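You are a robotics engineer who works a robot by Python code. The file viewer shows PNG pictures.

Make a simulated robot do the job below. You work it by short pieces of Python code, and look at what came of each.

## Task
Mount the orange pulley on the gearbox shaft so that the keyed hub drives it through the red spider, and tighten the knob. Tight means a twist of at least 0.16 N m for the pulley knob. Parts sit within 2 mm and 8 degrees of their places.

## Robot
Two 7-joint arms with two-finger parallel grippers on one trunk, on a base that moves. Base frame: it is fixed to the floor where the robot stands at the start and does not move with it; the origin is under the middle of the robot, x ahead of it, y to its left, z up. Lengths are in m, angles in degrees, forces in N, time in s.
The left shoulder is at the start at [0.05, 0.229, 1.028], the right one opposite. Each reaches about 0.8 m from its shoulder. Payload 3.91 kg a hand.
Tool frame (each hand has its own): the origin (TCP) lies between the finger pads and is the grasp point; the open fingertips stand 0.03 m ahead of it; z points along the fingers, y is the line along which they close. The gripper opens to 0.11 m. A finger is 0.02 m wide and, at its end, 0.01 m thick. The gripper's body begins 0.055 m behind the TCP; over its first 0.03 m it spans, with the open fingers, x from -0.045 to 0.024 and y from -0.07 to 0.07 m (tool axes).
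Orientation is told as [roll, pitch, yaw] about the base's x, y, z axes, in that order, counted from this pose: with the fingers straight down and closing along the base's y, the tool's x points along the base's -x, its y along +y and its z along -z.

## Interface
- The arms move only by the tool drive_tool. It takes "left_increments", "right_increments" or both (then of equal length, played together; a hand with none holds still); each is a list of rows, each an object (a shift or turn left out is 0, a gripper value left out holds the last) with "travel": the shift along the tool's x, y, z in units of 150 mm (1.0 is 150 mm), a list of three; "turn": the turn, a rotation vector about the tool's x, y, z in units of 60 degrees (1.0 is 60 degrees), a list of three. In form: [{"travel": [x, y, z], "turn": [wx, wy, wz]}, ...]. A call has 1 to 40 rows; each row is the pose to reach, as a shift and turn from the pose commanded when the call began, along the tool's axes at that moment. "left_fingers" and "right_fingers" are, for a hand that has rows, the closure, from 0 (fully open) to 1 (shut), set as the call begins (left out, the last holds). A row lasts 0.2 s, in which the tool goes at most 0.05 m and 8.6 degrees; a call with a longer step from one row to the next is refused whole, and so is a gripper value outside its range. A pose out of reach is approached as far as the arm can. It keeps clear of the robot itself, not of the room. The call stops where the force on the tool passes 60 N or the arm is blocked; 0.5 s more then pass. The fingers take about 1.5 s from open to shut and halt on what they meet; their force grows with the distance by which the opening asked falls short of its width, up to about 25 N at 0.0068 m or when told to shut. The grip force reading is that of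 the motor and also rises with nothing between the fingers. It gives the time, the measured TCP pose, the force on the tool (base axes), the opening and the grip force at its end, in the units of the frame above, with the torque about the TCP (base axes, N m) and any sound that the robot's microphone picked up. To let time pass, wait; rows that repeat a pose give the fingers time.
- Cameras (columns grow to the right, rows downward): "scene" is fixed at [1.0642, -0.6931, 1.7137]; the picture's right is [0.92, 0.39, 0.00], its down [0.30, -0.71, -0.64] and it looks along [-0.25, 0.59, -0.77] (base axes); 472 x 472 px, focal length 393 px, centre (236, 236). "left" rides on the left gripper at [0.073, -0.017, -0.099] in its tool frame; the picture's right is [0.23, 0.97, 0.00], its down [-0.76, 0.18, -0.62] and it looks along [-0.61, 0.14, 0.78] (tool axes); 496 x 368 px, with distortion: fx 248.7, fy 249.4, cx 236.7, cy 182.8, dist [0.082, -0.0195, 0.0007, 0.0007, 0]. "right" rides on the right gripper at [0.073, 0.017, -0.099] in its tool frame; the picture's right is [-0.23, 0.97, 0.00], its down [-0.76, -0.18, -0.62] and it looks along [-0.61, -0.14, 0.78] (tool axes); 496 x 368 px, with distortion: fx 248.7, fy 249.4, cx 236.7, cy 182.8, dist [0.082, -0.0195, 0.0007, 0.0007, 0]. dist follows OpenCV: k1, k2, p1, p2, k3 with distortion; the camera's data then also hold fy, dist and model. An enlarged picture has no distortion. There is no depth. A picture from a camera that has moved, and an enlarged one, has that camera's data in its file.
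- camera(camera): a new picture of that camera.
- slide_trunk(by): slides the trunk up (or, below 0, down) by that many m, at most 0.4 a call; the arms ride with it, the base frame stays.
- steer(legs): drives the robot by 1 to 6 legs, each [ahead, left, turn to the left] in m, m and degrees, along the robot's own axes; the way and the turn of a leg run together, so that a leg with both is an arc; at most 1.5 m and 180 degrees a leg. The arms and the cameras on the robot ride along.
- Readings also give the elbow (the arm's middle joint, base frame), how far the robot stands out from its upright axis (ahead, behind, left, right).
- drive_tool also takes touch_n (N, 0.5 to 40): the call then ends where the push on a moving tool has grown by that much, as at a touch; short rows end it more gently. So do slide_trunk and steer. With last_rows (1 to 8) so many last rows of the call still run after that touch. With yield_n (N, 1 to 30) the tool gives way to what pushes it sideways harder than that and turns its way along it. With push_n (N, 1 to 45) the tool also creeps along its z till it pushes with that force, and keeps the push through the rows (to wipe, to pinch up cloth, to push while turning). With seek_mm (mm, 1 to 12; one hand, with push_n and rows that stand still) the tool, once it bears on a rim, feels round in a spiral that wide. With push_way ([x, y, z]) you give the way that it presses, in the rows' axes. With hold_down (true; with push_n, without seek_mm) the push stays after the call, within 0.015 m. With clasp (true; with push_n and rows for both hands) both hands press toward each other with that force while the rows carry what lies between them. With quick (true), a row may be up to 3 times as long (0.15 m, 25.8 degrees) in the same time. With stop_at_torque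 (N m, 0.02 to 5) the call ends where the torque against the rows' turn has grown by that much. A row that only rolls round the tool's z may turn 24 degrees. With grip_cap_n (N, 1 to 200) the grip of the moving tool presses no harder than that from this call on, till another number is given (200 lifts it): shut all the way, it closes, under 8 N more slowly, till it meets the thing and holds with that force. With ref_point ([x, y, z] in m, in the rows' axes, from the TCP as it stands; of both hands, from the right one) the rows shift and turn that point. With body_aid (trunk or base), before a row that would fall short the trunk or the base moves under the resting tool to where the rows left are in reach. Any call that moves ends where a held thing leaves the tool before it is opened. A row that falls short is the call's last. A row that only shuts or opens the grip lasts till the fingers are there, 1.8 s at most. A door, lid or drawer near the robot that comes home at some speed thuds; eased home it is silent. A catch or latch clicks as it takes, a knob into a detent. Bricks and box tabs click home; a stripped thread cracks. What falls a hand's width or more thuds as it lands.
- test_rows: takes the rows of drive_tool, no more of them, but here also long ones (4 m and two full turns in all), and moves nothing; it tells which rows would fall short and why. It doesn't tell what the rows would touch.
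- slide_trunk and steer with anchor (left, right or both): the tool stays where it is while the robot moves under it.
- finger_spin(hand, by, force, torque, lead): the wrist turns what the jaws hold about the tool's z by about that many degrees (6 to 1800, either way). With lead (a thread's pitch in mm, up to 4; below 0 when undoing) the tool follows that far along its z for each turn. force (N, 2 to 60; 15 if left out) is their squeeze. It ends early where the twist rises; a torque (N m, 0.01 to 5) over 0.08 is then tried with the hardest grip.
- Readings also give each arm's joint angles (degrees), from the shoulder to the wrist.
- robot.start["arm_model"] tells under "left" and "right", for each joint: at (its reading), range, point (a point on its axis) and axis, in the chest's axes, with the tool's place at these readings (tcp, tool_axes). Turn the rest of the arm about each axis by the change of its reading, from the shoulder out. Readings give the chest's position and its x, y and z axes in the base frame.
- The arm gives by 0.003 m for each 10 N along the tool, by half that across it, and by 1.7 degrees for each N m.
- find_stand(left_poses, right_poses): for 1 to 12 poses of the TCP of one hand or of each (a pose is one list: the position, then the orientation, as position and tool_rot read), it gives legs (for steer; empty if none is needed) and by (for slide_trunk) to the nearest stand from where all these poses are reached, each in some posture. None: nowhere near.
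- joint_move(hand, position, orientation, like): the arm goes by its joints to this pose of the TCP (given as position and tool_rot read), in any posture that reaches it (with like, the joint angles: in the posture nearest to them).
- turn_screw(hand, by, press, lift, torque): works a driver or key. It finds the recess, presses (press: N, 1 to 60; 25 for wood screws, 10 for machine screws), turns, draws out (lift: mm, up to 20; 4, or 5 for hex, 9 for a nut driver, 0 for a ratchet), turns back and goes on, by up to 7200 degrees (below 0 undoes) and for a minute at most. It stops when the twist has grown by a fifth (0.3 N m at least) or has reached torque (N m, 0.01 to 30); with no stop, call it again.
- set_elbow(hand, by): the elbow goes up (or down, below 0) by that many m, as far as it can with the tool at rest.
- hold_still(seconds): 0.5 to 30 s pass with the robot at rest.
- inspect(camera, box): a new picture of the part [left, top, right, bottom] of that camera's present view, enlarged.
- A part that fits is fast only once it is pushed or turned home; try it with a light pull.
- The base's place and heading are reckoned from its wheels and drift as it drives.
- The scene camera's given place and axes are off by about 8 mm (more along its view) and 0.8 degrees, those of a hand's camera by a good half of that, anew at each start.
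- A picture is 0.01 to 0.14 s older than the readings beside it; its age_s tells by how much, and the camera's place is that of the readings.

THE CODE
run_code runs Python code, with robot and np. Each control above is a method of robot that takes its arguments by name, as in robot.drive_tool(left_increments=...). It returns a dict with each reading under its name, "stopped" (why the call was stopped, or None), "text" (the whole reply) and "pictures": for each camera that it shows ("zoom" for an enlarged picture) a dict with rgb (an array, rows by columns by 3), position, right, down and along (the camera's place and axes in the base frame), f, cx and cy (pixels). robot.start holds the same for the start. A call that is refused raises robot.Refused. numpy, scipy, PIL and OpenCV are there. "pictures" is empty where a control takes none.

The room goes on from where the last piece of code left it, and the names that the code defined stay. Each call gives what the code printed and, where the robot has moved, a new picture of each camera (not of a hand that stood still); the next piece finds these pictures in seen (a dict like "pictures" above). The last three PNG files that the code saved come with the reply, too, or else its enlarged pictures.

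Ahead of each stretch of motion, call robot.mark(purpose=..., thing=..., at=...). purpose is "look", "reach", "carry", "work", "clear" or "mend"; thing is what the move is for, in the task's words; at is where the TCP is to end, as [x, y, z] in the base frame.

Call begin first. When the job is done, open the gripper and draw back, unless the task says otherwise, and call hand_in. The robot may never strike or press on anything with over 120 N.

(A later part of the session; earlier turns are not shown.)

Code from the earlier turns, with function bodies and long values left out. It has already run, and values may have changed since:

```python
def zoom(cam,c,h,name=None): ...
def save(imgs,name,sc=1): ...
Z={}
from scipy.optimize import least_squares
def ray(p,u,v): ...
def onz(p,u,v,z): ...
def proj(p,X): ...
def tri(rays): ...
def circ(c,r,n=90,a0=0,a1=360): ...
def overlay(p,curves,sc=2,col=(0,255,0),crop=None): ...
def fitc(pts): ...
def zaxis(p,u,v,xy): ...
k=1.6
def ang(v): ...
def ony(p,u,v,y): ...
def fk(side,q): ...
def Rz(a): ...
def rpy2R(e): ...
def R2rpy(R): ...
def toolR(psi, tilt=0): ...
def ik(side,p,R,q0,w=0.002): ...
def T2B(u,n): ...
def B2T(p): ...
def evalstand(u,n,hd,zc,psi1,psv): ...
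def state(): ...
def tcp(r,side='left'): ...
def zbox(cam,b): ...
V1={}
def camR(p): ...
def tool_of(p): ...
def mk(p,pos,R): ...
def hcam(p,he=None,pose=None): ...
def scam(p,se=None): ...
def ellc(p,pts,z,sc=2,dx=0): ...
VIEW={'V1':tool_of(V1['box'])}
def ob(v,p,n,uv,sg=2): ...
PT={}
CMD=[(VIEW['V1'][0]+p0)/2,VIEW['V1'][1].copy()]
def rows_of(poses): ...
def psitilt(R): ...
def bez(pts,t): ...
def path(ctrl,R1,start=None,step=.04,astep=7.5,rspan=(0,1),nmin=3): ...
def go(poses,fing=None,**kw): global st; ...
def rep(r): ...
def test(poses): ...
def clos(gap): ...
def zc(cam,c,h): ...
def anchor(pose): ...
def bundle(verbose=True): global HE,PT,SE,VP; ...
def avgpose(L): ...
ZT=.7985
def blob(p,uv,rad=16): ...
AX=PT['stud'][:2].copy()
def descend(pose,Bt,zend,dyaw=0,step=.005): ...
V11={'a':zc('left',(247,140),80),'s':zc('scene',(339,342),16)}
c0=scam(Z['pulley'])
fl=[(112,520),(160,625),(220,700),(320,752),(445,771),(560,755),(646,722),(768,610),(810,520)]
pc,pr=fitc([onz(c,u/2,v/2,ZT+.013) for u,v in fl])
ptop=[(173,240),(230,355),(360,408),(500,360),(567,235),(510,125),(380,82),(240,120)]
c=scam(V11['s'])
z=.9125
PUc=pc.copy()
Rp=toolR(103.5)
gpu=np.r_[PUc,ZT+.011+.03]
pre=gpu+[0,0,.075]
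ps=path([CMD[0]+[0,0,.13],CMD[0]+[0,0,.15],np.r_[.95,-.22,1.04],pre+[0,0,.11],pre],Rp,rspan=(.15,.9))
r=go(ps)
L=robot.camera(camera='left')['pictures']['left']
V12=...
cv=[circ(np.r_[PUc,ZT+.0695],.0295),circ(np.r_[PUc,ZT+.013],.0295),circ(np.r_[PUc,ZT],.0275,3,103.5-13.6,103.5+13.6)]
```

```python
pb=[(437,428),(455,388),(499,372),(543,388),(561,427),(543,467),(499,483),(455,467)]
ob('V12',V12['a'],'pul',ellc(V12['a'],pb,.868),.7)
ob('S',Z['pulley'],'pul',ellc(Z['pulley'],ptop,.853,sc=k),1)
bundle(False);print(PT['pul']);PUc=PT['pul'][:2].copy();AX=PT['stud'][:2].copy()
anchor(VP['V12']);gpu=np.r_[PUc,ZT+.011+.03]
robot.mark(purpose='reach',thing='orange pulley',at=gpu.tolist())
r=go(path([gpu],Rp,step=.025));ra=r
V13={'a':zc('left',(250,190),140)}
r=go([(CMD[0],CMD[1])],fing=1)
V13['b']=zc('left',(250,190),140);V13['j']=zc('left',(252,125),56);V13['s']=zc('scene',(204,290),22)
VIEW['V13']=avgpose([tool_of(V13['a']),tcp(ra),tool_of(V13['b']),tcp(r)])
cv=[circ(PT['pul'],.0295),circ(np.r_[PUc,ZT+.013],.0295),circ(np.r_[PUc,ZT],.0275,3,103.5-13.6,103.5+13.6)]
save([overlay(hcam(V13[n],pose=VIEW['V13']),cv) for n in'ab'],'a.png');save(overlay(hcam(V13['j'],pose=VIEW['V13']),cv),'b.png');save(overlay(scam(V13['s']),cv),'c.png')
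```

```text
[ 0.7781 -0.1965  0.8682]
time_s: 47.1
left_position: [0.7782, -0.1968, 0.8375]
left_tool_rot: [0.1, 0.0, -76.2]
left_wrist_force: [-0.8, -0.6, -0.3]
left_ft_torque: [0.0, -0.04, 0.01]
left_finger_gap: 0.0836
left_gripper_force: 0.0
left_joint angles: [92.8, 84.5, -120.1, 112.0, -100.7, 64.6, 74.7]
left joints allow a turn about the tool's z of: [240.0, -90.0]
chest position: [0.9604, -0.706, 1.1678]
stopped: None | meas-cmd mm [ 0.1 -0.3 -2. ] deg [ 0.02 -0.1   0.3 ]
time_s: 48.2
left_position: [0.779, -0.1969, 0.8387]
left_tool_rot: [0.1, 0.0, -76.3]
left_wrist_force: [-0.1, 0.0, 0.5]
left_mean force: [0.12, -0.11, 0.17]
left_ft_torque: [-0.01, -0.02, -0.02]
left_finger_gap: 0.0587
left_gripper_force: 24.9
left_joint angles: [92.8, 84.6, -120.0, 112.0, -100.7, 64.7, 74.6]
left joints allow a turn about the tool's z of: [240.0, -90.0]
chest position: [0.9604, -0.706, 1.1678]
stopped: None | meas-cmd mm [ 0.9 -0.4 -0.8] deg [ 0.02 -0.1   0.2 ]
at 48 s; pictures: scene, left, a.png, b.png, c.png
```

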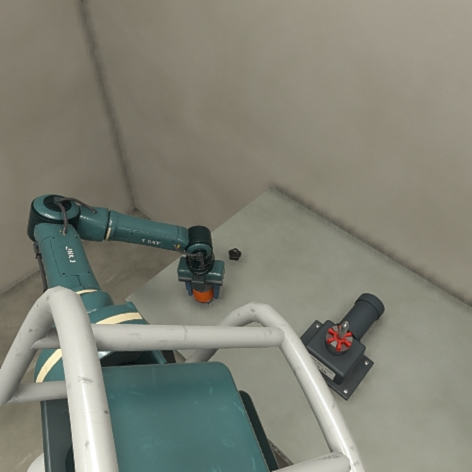

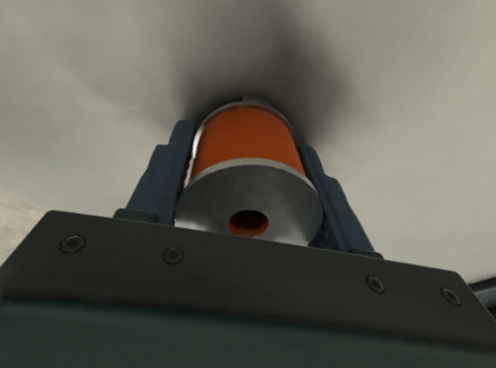

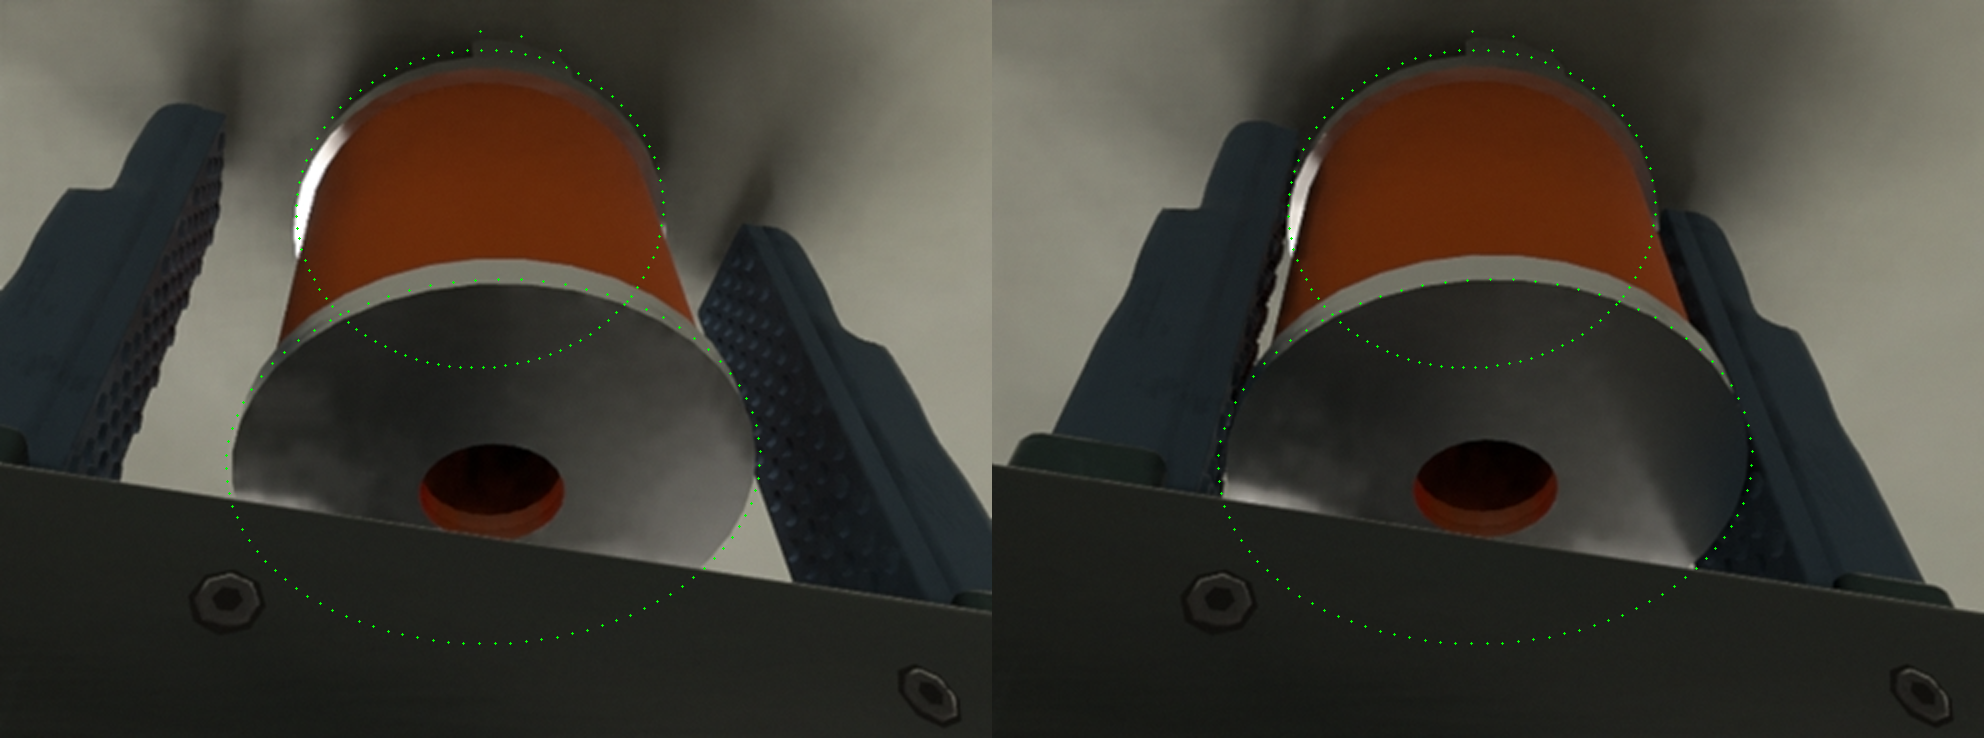

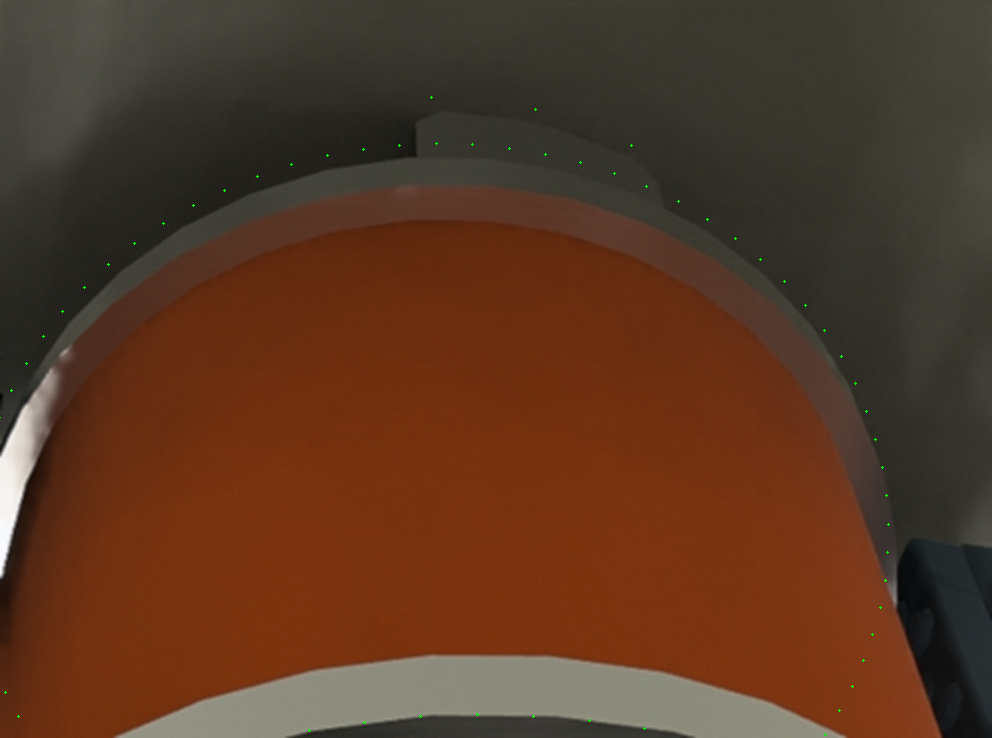

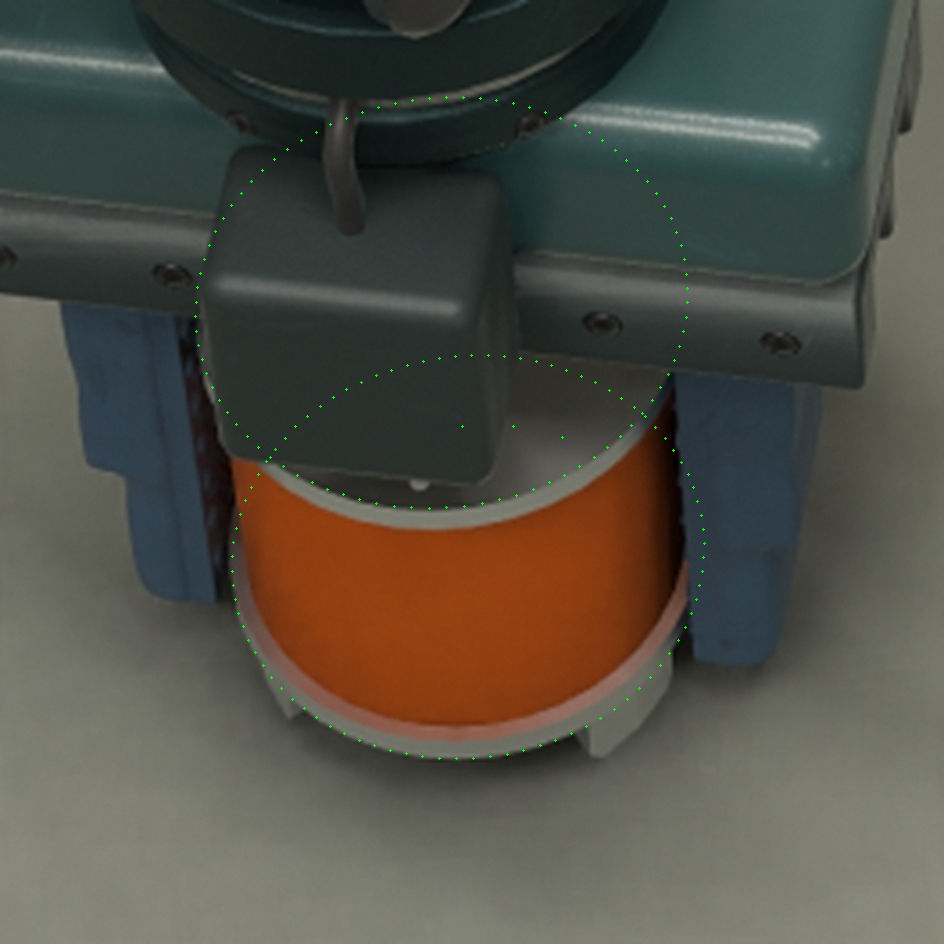

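```python
def fit2(sets,z0,rad=None):
    def f(x):
        return np.concatenate([[np.linalg.norm(onz(c,u/2,v/2,x[2])[:2]-x[:2])-(x[3] if rad is None else rad) for u,v in pts] for c,pts in sets])*1000
    c,r_=fitc([onz(sets[0][0],u/2,v/2,z0) for u,v in sets[0][1]]);r=least_squares(f,np.r_[c,z0,r_],x_scale=.001);return r.x,r.fun.std()
t13,R13=VIEW['V13']
lowH=[(68,322),(120,275),(185,228),(245,197),(330,172),(416,158),(490,160),(580,177),(662,210),(735,256),(795,311),(845,378),(878,455),(895,530)]
lowS=[(233,590),(265,670),(305,713),(380,750),(455,759),(520,751),(578,730),(670,655)]
lo,e1=fit2([(hcam(V13['j'],pose=VIEW['V13']),lowH),(scam(V13['s']),lowS)],.812,.0293)
hiH=[(u-992,v) for u,v in[(1225,470),(1250,385),(1320,322),(1400,291),(1490,280),(1580,291),(1660,322),(1725,385),(1750,465),(1730,530),(1697,566)]]
hiS=[(268,461),(340,495),(430,509),(520,496),(590,464),(645,413),(670,374)]
hi,e2=fit2([(hcam(V13['b'],pose=VIEW['V13']),hiH),(scam(V13['s']),hiS)],.868,.0293)
print(lo,e1,hi,e2)
Plo=R13.T@(lo[:3]-t13);Phi=R13.T@(hi[:3]-t13);print('in tool',Plo,Phi)
c=hcam(V13['j'],pose=VIEW['V13'])
ja=[ang(onz(c,u/2,v/2,lo[2]-.013)[:2]-lo[:2]) for u,v in[(437,112),(540,123),(634,158)]];print(ja,np.mean(ja),psitilt(R13))
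Pb=Plo+[0,0,.013]
anchor(VIEW['V13']);Rq=Rz(67.9-103.5)@R13
over=PT['stud']+[0,0,.005]-Rq@Pb
ps=path([CMD[0]+[0,0,.16],np.r_[CMD[0][:2]*.75+over[:2]*.25,1.06],over+[0,0,.07],over],Rq,rspan=(.1,.9))
print(np.array([q+Q@Pb for q,Q in ps]).round(3))
robot.mark(purpose='carry',thing='orange pulley',at=(PT['seat']+[0,0,.0245]-Rq@Pb).tolist())
r=go(ps)
V14={'b':zc('left',(247,60),100),'j':zc('left',(252,125),56),'t':zc('left',(250,190),140),'s':zc('scene',(345,322),32)}
VIEW['V14']=avgpose([tool_of(V14['b']),tcp(r)]);t,Q=VIEW['V14']
cv=[circ(PT['seat']+[0,0,.0238],.0275),circ(t+Q@Plo,.0293),circ(t+Q@Phi,.0293)]
save([overlay(hcam(V14[n],pose=VIEW['V14']),cv) for n in'bt'],'a.png');save(overlay(scam(V14['s']),cv),'b.png')
```

```text
[ 0.7784 -0.197   0.8119  0.0296] 0.18481441260456385 [ 0.7784 -0.1966  0.8678  0.0293] 0.19640135494289507
in tool [-0.0004 -0.0001  0.0268] [-0.     -0.0001 -0.0291]
[np.float64(116.50557512831331), np.float64(102.9712240235417), np.float64(89.56489880549094)] 103.01389931911531 (np.float64(103.74976830677521), np.float64(0.04881932478934969))
[[ 0.779 -0.197  0.812]
 [ 0.781 -0.197  0.837]
 [ 0.789 -0.198  0.875]
 [ 0.804 -0.2    0.909]
 [ 0.827 -0.204  0.94 ]
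 [ 0.857 -0.207  0.964]
 [ 0.89  -0.212  0.983]
 [ 0.925 -0.217  0.997]
 [ 0.961 -0.222  1.007]
 [ 0.999 -0.227  1.014]
 [ 1.037 -0.232  1.018]
 [ 1.074 -0.237  1.017]
 [ 1.111 -0.242  1.008]
 [ 1.132 -0.244  0.994]
 [ 1.135 -0.245  0.982]]
time_s: 51.7
left_position: [1.1367, -0.2448, 1.0225]
left_tool_rot: [0.1, 0.2, -111.8]
left_wrist_force: [-0.3, 0.2, -2.2]
left_ft_torque: [-0.01, 0.01, -0.02]
left_finger_gap: 0.0587
left_gripper_force: 24.8
left_joint angles: [104.5, 25.3, -101.9, 90.1, -77.1, 84.4, 72.1]
left joints allow a turn about the tool's z of: [240.0, -100.0]
chest position: [0.9606, -0.7058, 1.1683]
stopped: None | meas-cmd mm [ 1.4 -0.1  1.1] deg [ 0.12 -0.1   0.05]
at 52 s; pictures: scene, left, a.png, b.png
```

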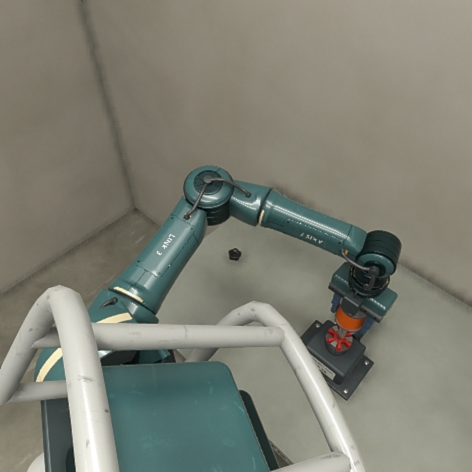

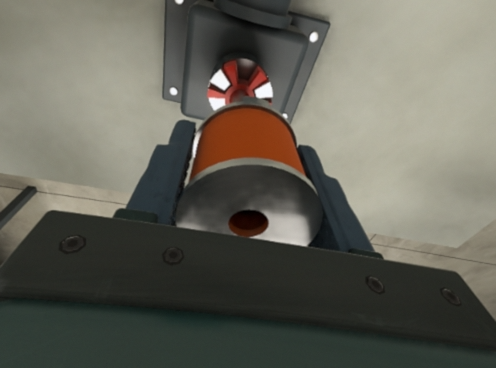

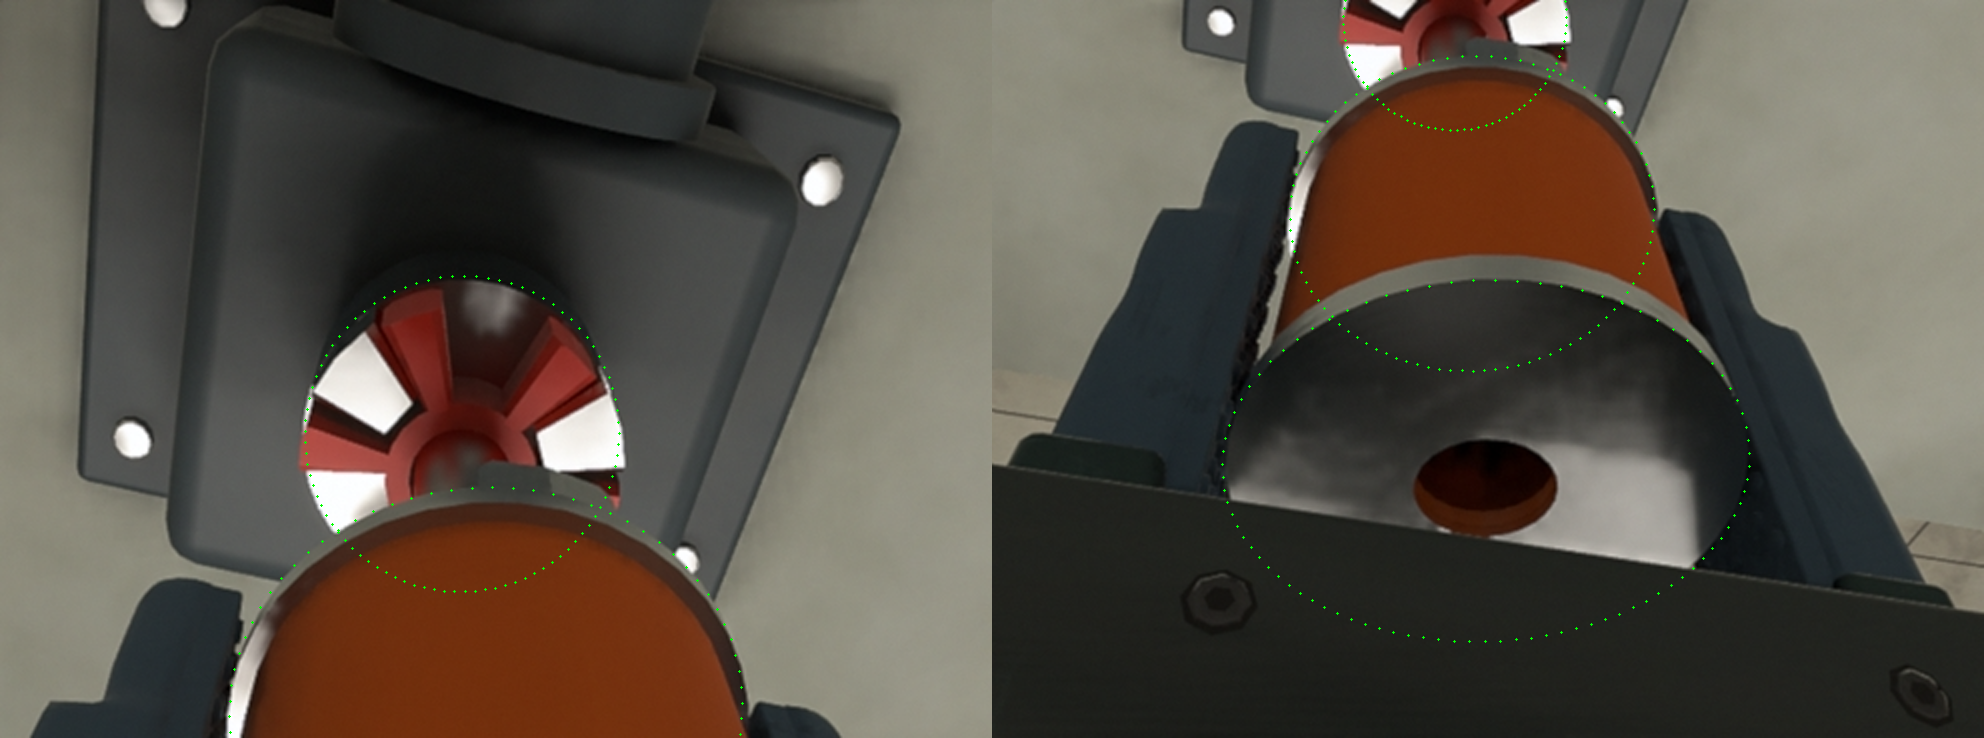

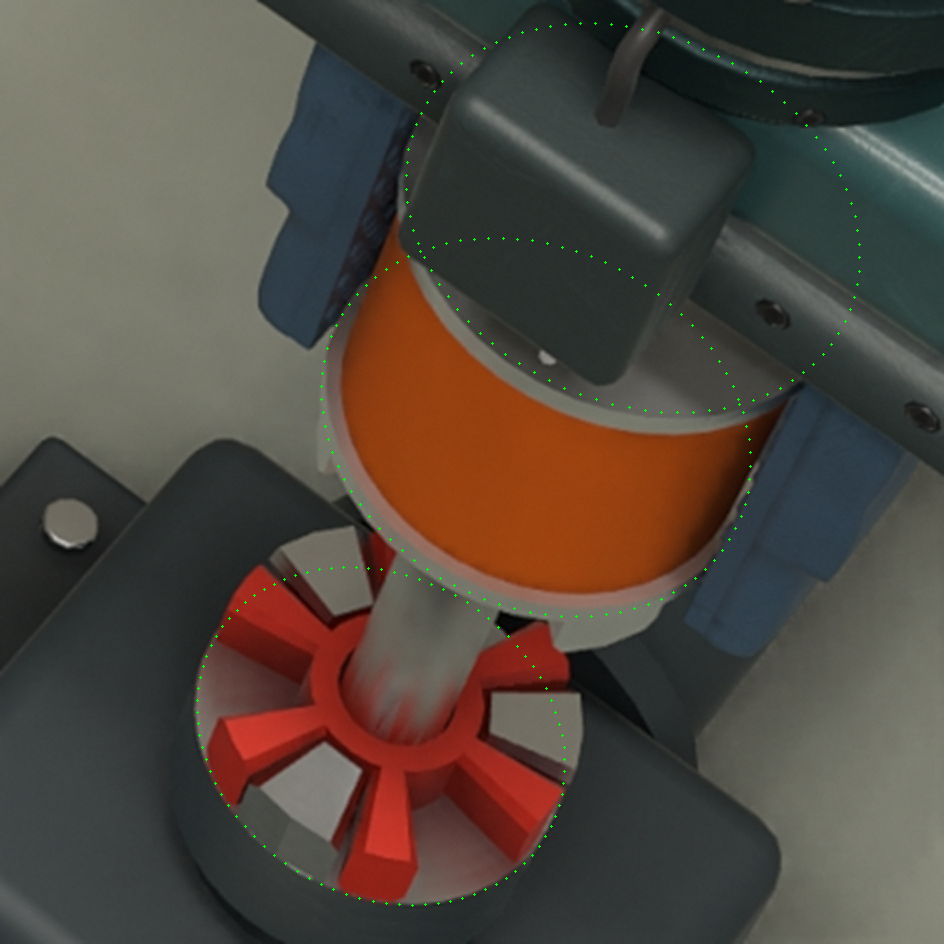

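```python
ob('V14',V14['b'],'b1',(132/2,439/2),1);ob('V14',V14['b'],'b3',(823/2,182/2),1)
bundle(False);t,Q=VP['V14'];AX=PT['stud'][:2].copy()
print('hand only',t+Q@Plo,t+Q@Phi,AX,psitilt(Q))
cs=scam(V14['s'])
print('scene hi',fitc([onz(cs,u/2,v/2,(t+Q@Phi)[2]) for u,v in[(401,185),(420,265),(470,335),(530,380),(600,410),(680,419),(750,407),(795,385),(418,115)]]))
slo=fitc([onz(cs,u/2,v/2,(t+Q@Plo)[2]) for u,v in[(320,385),(335,470),(397,552),(450,592),(500,613),(555,622),(610,618),(663,602),(715,560)]]);print('scene lo',slo)
print('jaw',[ang(onz(cs,u/2,v/2,(t+Q@Pb)[2])[:2]-slo[0]) for u,v in[(560,651),(614,645),(654,624)]])
c=scam(V12['s']);z=.9125
tp=[((193,491),(226,555)),((420,703),(490,716)),((732,599),(683,672)),((707,337),(739,399)),((251,245),(206,300))]
mids=[(onz(c,a[0]/2,a[1]/2,z)+onz(c,b[0]/2,b[1]/2,z))[:2]/2 for a,b in tp];cc=fitc(mids);print(cc,[round(ang(m-cc[0])%60,1) for m in mids])
```

```text
hand only [ 1.1367 -0.2447  0.9954] [ 1.1368 -0.2446  1.0513] [ 1.1351 -0.245 ] (np.float64(68.11035374858525), np.float64(0.2173709888250109))
scene hi (array([ 1.1365, -0.2459]), np.float64(0.029463330783317334))
scene lo (array([ 1.1365, -0.2464]), np.float64(0.029031257519627214))
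jaw [np.float64(-65.04560659300112), np.float64(-48.859080333234004), np.float64(-34.40509547111238)]
(array([ 1.1347, -0.2455]), np.float64(0.026601803655629936)) [np.float64(37.9), np.float64(38.6), np.float64(36.3), np.float64(38.8), np.float64(39.0)]
at 52 s; pictures: none, as the robot has not moved
```

```python
pose=(t+np.array([-.0001,-.0006,0]),Q);anchor(pose);ps=descend(pose,Pb,.8955)
robot.mark(purpose='carry',thing='orange pulley',at=ps[-1][0].tolist())
r=go(ps,touch_n=10)
t,Q=tcp(r);print('jaw bottom',t+Q@Pb,'top',t+Q@Phi)
V15={'a':zc('left',(250,160),130),'j':zc('left',(250,105),56),'s':zc('scene',(340,341),20)}
VIEW15=avgpose([tool_of(V15['a']),tcp(r)]);print(VIEW15[0])
save([V15['a'],V15['j']],'a.png',2);save(V15['s'],'b.png',2)
```

```text
time_s: 56.5
left_position: [1.1337, -0.2446, 0.9403]
left_tool_rot: [0.1, 0.2, -111.9]
left_wrist_force: [0.5, -1.8, -3.2]
left_ft_torque: [-0.02, -0.02, -0.02]
left_finger_gap: 0.0587
left_gripper_force: 24.8
left_joint angles: [96.6, 25.2, -105.9, 90.7, -84.2, 76.8, 73.3]
left joints allow a turn about the tool's z of: [240.0, -100.0]
chest position: [0.9605, -0.7059, 1.1682]
stopped in row 20 (left hand): the force on the tool changed by as much as was asked; the commanded pose now lies on the row's line, as far along as the tool got
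stopped: stopped in row 20 (left hand): the force on the tool changed by as much as was asked; the commanded pose now lies on the row's line, as far along as the tool got | meas-cmd mm [-1.6  0.2  5. ] deg [-0.03 -0.04 -0.01]
jaw bottom [ 1.1336 -0.2448  0.9005] top [ 1.1336 -0.2447  0.9694]
[ 1.1343 -0.244   0.9405]
at 56 s; pictures: scene, left, a.png, b.png
```

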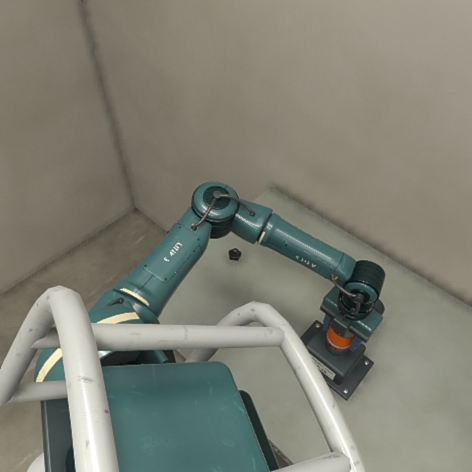

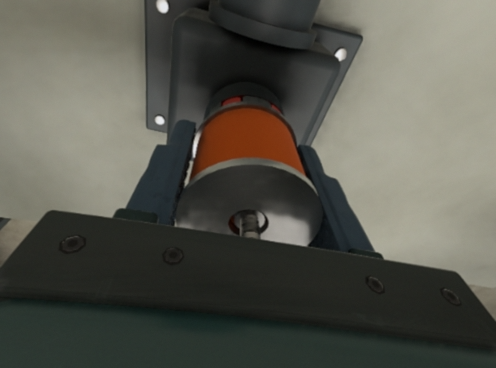

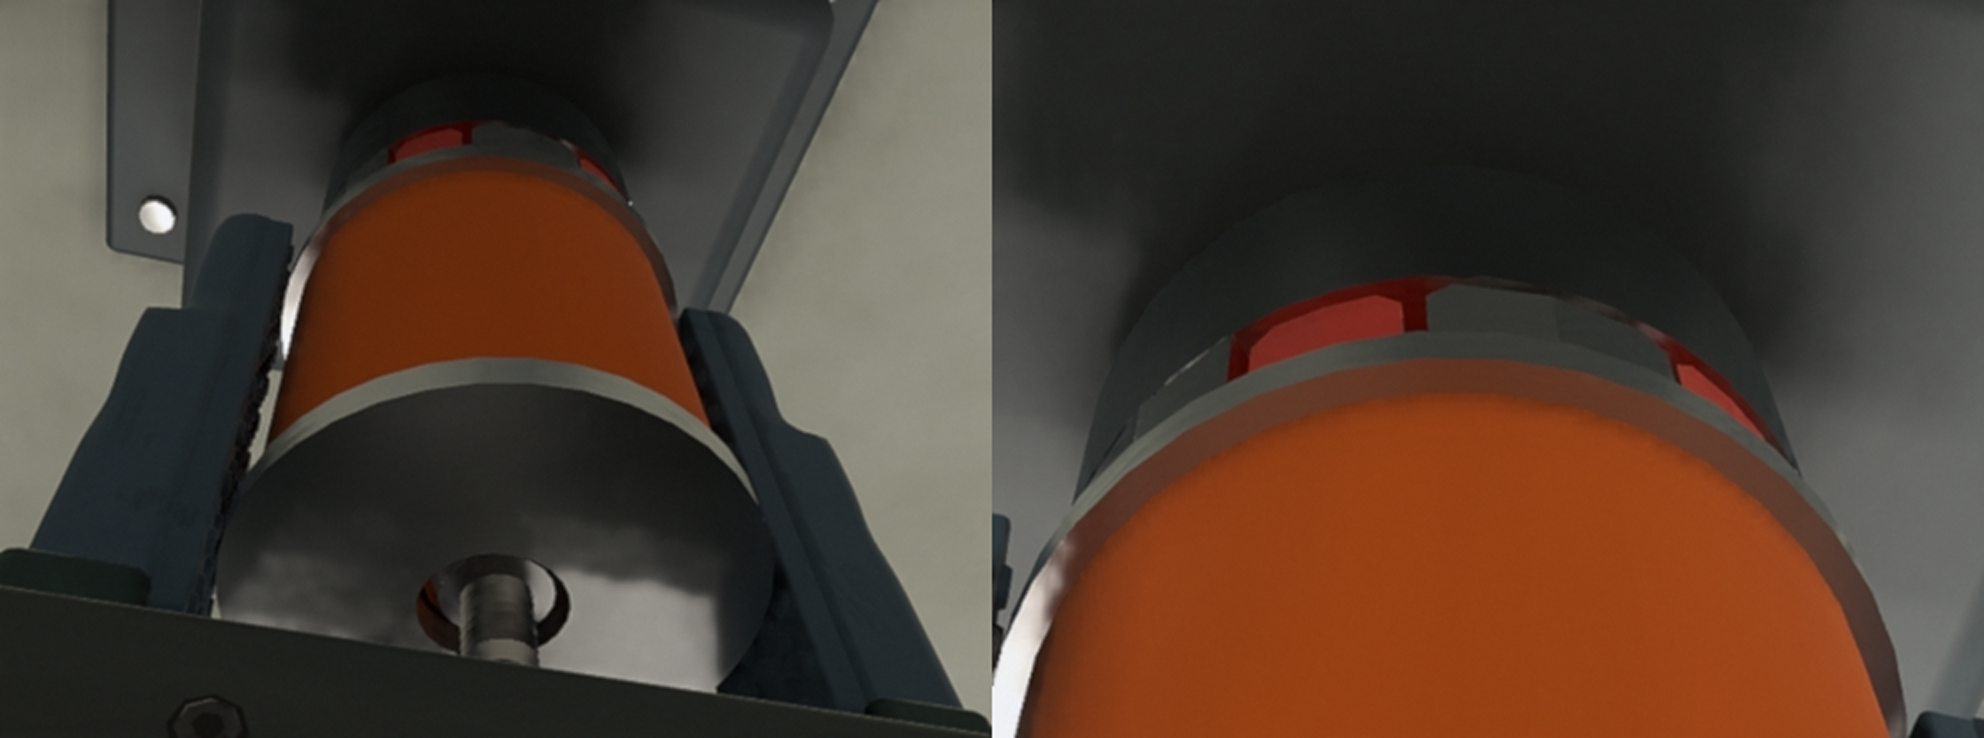

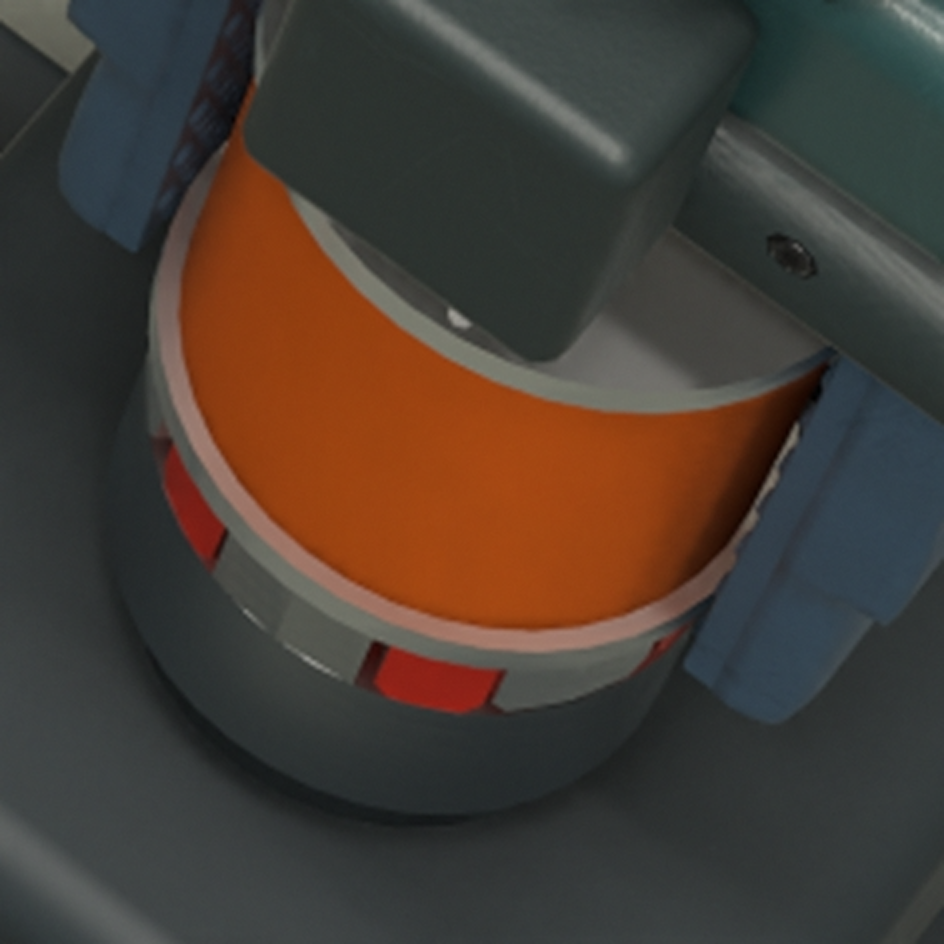

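```python
cs=scam(Z['knob2']);ch=hcam(V1['knob'],pose=VP['V1'])
ks=[(u-944,v) for u,v in[(1206,365),(1220,328),(1260,303),(1325,290),(1375,265),(1437,245),(1490,270),(1530,320),(1590,355),(1622,400),(1605,445),(1560,490),(1525,555),(1475,577),(1420,565),(1365,548),(1290,552),(1240,530),(1226,480),(1222,425)]]
kh=[(u-992,v) for u,v in[(1625,213),(1645,250),(1660,290),(1700,345),(1675,400),(1625,450),(1580,510),(1520,551),(1460,537),(1385,532),(1355,495),(1378,420),(1383,340),(1415,288),(1500,260),(1570,218)]]
def star(sets,x0,fixz=False):
    def f(x):
        e=[]
        for c,pts in sets:
            for u,v in pts:
                d=onz(c,u/2,v/2,x0[2] if fixz else x[2])[:2]-x[:2];e.append(np.linalg.norm(d)-x[3]-x[4]*np.cos(5*np.radians(ang(d)-x[5])))
        return np.array(e)*1000
    best=min((least_squares(f,np.r_[x0,.017,.002,a],x_scale=[.001]*5+[3]) for a in(0,24,48)),key=lambda r:r.cost+100*(r.x[4]<0));return best.x,best.fun.std()
kx,e=star([(cs,ks),(ch,kh)],PT['knob']);print(kx,e,kx[2]-ZT)
kb=[(u-944,v) for u,v in[(1228,580),(1245,615),(1290,632),(1360,635),(1420,650),(1480,660),(1525,640),(1560,590),(1610,520)]]
for h in(.012,.014,.016,.018,.02):
    e=[]
    for u,v in kb:
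        d=onz(cs,u/2,v/2,kx[2]-h)[:2]-kx[:2];e.append(np.linalg.norm(d)-kx[3]-kx[4]*np.cos(5*np.radians(ang(d)-kx[5])))
    print(h,(np.array(e)*1000).round(1))
def starc(x,dz=0):
    a=np.linspace(0,360,120);r_=x[3]+x[4]*np.cos(5*np.radians(a-x[5]));return np.c_[x[0]+r_*np.cos(np.radians(a)),x[1]+r_*np.sin(np.radians(a)),0*a+x[2]+dz]
def bright(p,g=.5):
    q=dict(p);q['rgb']=(255*(p['rgb']/255.)**g).astype(np.uint8);return q
save(overlay(bright(cs),[starc(kx),starc(kx,-.014)]),'a.png');save(overlay(bright(ch),[starc(kx),starc(kx,-.014)]),'b.png')
```

```text
[ 0.8076 -0.043   0.8192  0.0179  0.0018 28.0211] 0.2836412478648838 0.020701670822699025
0.012 [-0.   0.1 -0.   0.2  0.   0.2  0.3  1.1  0.4]
0.014 [-0.1 -0.8 -1.6 -1.4 -1.6 -1.3 -0.6  0.6 -0.4]
0.016 [ 0.  -1.4 -3.1 -3.  -3.1 -2.8 -1.3 -0.1 -0.8]
0.018 [ 0.2 -1.7 -4.5 -4.6 -4.7 -4.1 -1.9 -1.  -0.8]
0.02 [ 0.4 -1.8 -5.6 -6.4 -6.4 -5.4 -2.3 -2.1 -0.5]
at 56 s; pictures: a.png, b.png
```

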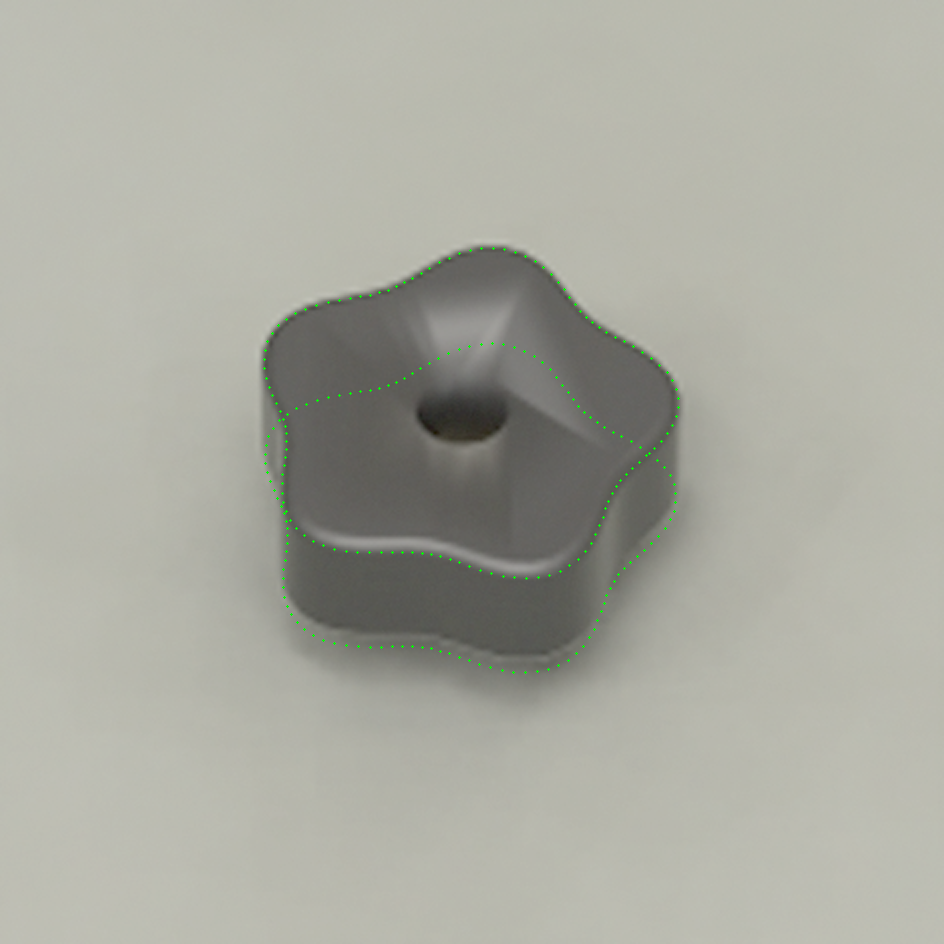

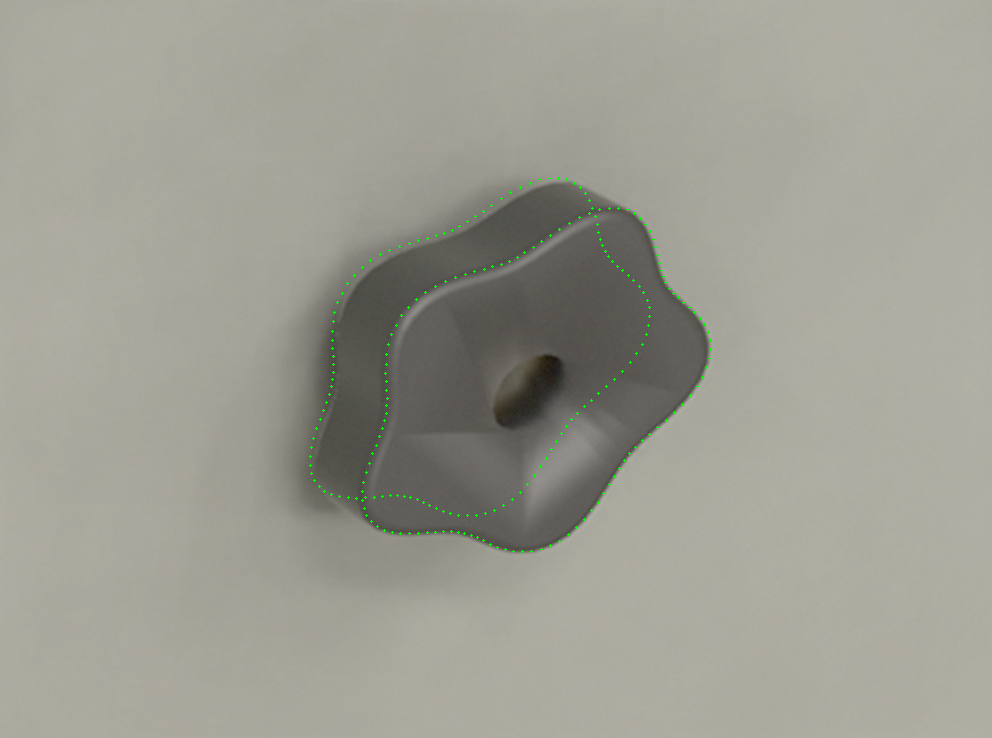

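```python
anchor(VIEW15);Rk=toolR(82);gk=np.r_[kx[:2],ZT+.006+.03];pre=gk+[0,0,.04]
ps=path([CMD[0]+[0,0,.14],CMD[0]+[0,0,.16],np.r_[.96,-.14,1.02],pre+[0,0,.10],pre],Rk,rspan=(.2,.9))
print(np.array([q for q,Q in ps]).round(3));test(ps+[(gk,Rk)])
robot.mark(purpose='clear',thing='orange pulley',at=CMD[0].tolist())
r=go([(CMD[0],CMD[1])],fing=clos(.078))
robot.mark(purpose='reach',thing='pulley knob',at=gk.tolist())
r=go(ps)
L=robot.camera(camera='left')['pictures']['left']
V16={'a':zc('left',proj(hcam(L),kx[:3]-[0,0,.008])[0],52),'s':zc('scene',(341,337),22)}
VIEW['V16']=avgpose([tool_of(L),tcp(r)])
save(overlay(bright(hcam(V16['a'],pose=VIEW['V16'])),[starc(kx),starc(kx,-.012)]),'a.png');save(V16['s'],'b.png',2)
```

```text
[[ 1.134 -0.244  0.953]
 [ 1.134 -0.244  0.979]
 [ 1.13  -0.241  1.017]
 [ 1.111 -0.23   1.047]
 [ 1.079 -0.21   1.054]
 [ 1.046 -0.191  1.048]
 [ 1.014 -0.171  1.039]
 [ 0.983 -0.152  1.027]
 [ 0.952 -0.133  1.014]
 [ 0.922 -0.114  0.999]
 [ 0.892 -0.096  0.982]
 [ 0.864 -0.078  0.963]
 [ 0.838 -0.062  0.94 ]
 [ 0.817 -0.049  0.911]
 [ 0.809 -0.044  0.887]
 [ 0.808 -0.043  0.874]]
17 every row is in reach
time_s: 57.0
left_position: [1.1332, -0.2446, 0.9416]
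left_tool_rot: [0.0, 0.2, -111.8]
left_wrist_force: [0.4, 0.4, 0.3]
left_mean force: [0.0, -0.25, -0.82]
left_ft_torque: [-0.01, 0.03, 0.01]
left_finger_gap: 0.0777
left_gripper_force: 0.0
left_joint angles: [96.6, 25.5, -105.9, 90.9, -84.2, 76.8, 73.2]
left joints allow a turn about the tool's z of: [240.0, -100.0]
chest position: [0.9605, -0.706, 1.1683]
stopped: None | meas-cmd mm [-1.1 -0.6  1.1] deg [0.   0.06 0.1 ]
time_s: 60.8
left_position: [0.8072, -0.0423, 0.8741]
left_tool_rot: [-0.1, -0.2, -97.8]
left_wrist_force: [-0.4, 0.7, 0.0]
left_ft_torque: [0.0, 0.03, 0.01]
left_finger_gap: 0.0777
left_gripper_force: 0.1
left_joint angles: [89.5, 63.7, -109.3, 73.8, -84.5, 71.0, 32.5]
left joints allow a turn about the tool's z of: [200.0, -140.0]
chest position: [0.9604, -0.7061, 1.1678]
stopped: None | meas-cmd mm [-0.4  0.7 -0.4] deg [-0.18  0.13  0.2 ]
at 61 s; pictures: scene, left, a.png, b.png
```

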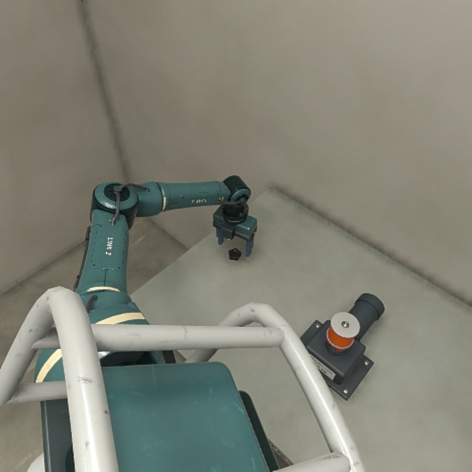

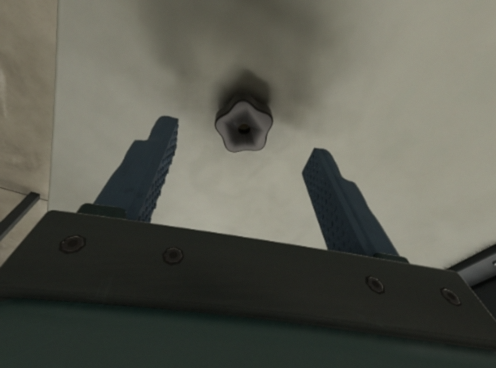

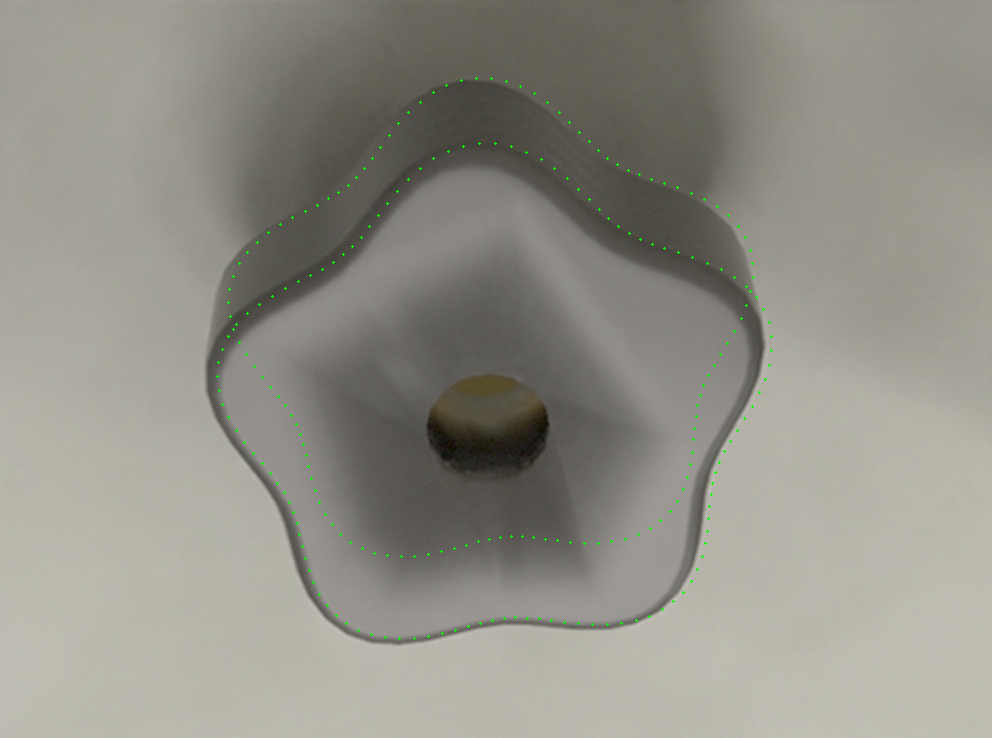

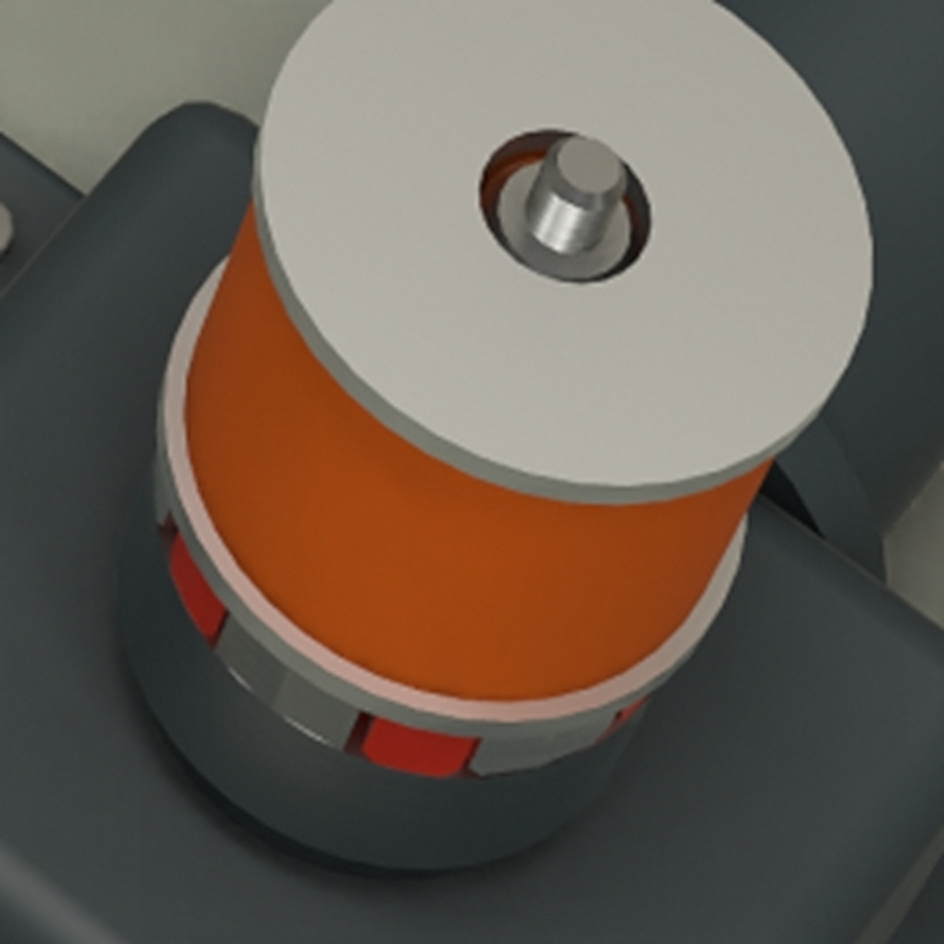

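```python
k16=[(207,375),(225,328),(275,293),(330,255),(390,190),(440,152),(478,144),(530,160),(600,218),(660,250),(730,283),(764,345),(745,410),(710,480),(697,565),(665,612),(600,630),(510,625),(400,644),(335,628),(297,570),(275,500),(230,440)]
kx2,e=star([(scam(Z['knob2']),ks),(hcam(V16['a'],pose=VIEW['V16']),k16)],kx[:3]);print(kx2,e)
anchor(VIEW['V16']);la=kx2[5]+144;Rk=toolR(la-90)
gk=np.r_[kx2[:2],ZT+.006+.03]+.0012*Rz(la)[:,0]
robot.mark(purpose='reach',thing='pulley knob',at=gk.tolist())
r=go(path([gk],Rk,step=.02),fing=clos(.058));ra=r
V17={'a':zc('left',(247,155),60)}
r=go([(CMD[0],CMD[1])],fing=1)
V17['b']=zc('left',(247,155),60);V17['s']=zc('scene',(235,254),14)
VIEW['V17']=avgpose([tool_of(V17['a']),tcp(ra),tool_of(V17['b']),tcp(r)])
save([overlay(bright(hcam(V17[n],pose=VIEW['V17'])),[starc(kx2)]) for n in'ab'],'a.png');save(bright(V17['s']),'b.png',2)
```

```text
[ 0.8073 -0.0431  0.8195  0.018   0.0018 28.2469] 0.265803870920637
time_s: 61.8
left_position: [0.8047, -0.0442, 0.8347]
left_tool_rot: [-0.1, -0.3, -97.7]
left_wrist_force: [-0.2, 0.5, -0.7]
left_ft_torque: [-0.01, -0.02, 0.02]
left_finger_gap: 0.0578
left_gripper_force: 0.0
left_joint angles: [84.4, 61.9, -109.6, 70.8, -84.1, 66.1, 31.5]
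left joints allow a turn about the tool's z of: [200.0, -140.0]
chest position: [0.9604, -0.7059, 1.1678]
stopped: None | meas-cmd mm [-1.4 -1.2  0.2] deg [-0.28  0.14  0.05]
time_s: 62.6
left_position: [0.8049, -0.0441, 0.835]
left_tool_rot: [-0.1, -0.2, -97.8]
left_wrist_force: [0.7, 0.3, 0.6]
left_mean force: [0.19, -0.09, -0.05]
left_ft_torque: [-0.01, -0.02, 0.01]
left_finger_gap: 0.0369
left_gripper_force: 24.9
left_joint angles: [84.4, 61.9, -109.6, 70.8, -84.1, 66.1, 31.5]
left joints allow a turn about the tool's z of: [200.0, -140.0]
chest position: [0.9604, -0.706, 1.1678]
stopped: None | meas-cmd mm [-1.2 -1.1  0.5] deg [-0.18  0.13 -0.05]
at 63 s; pictures: scene, left, a.png, b.png
```

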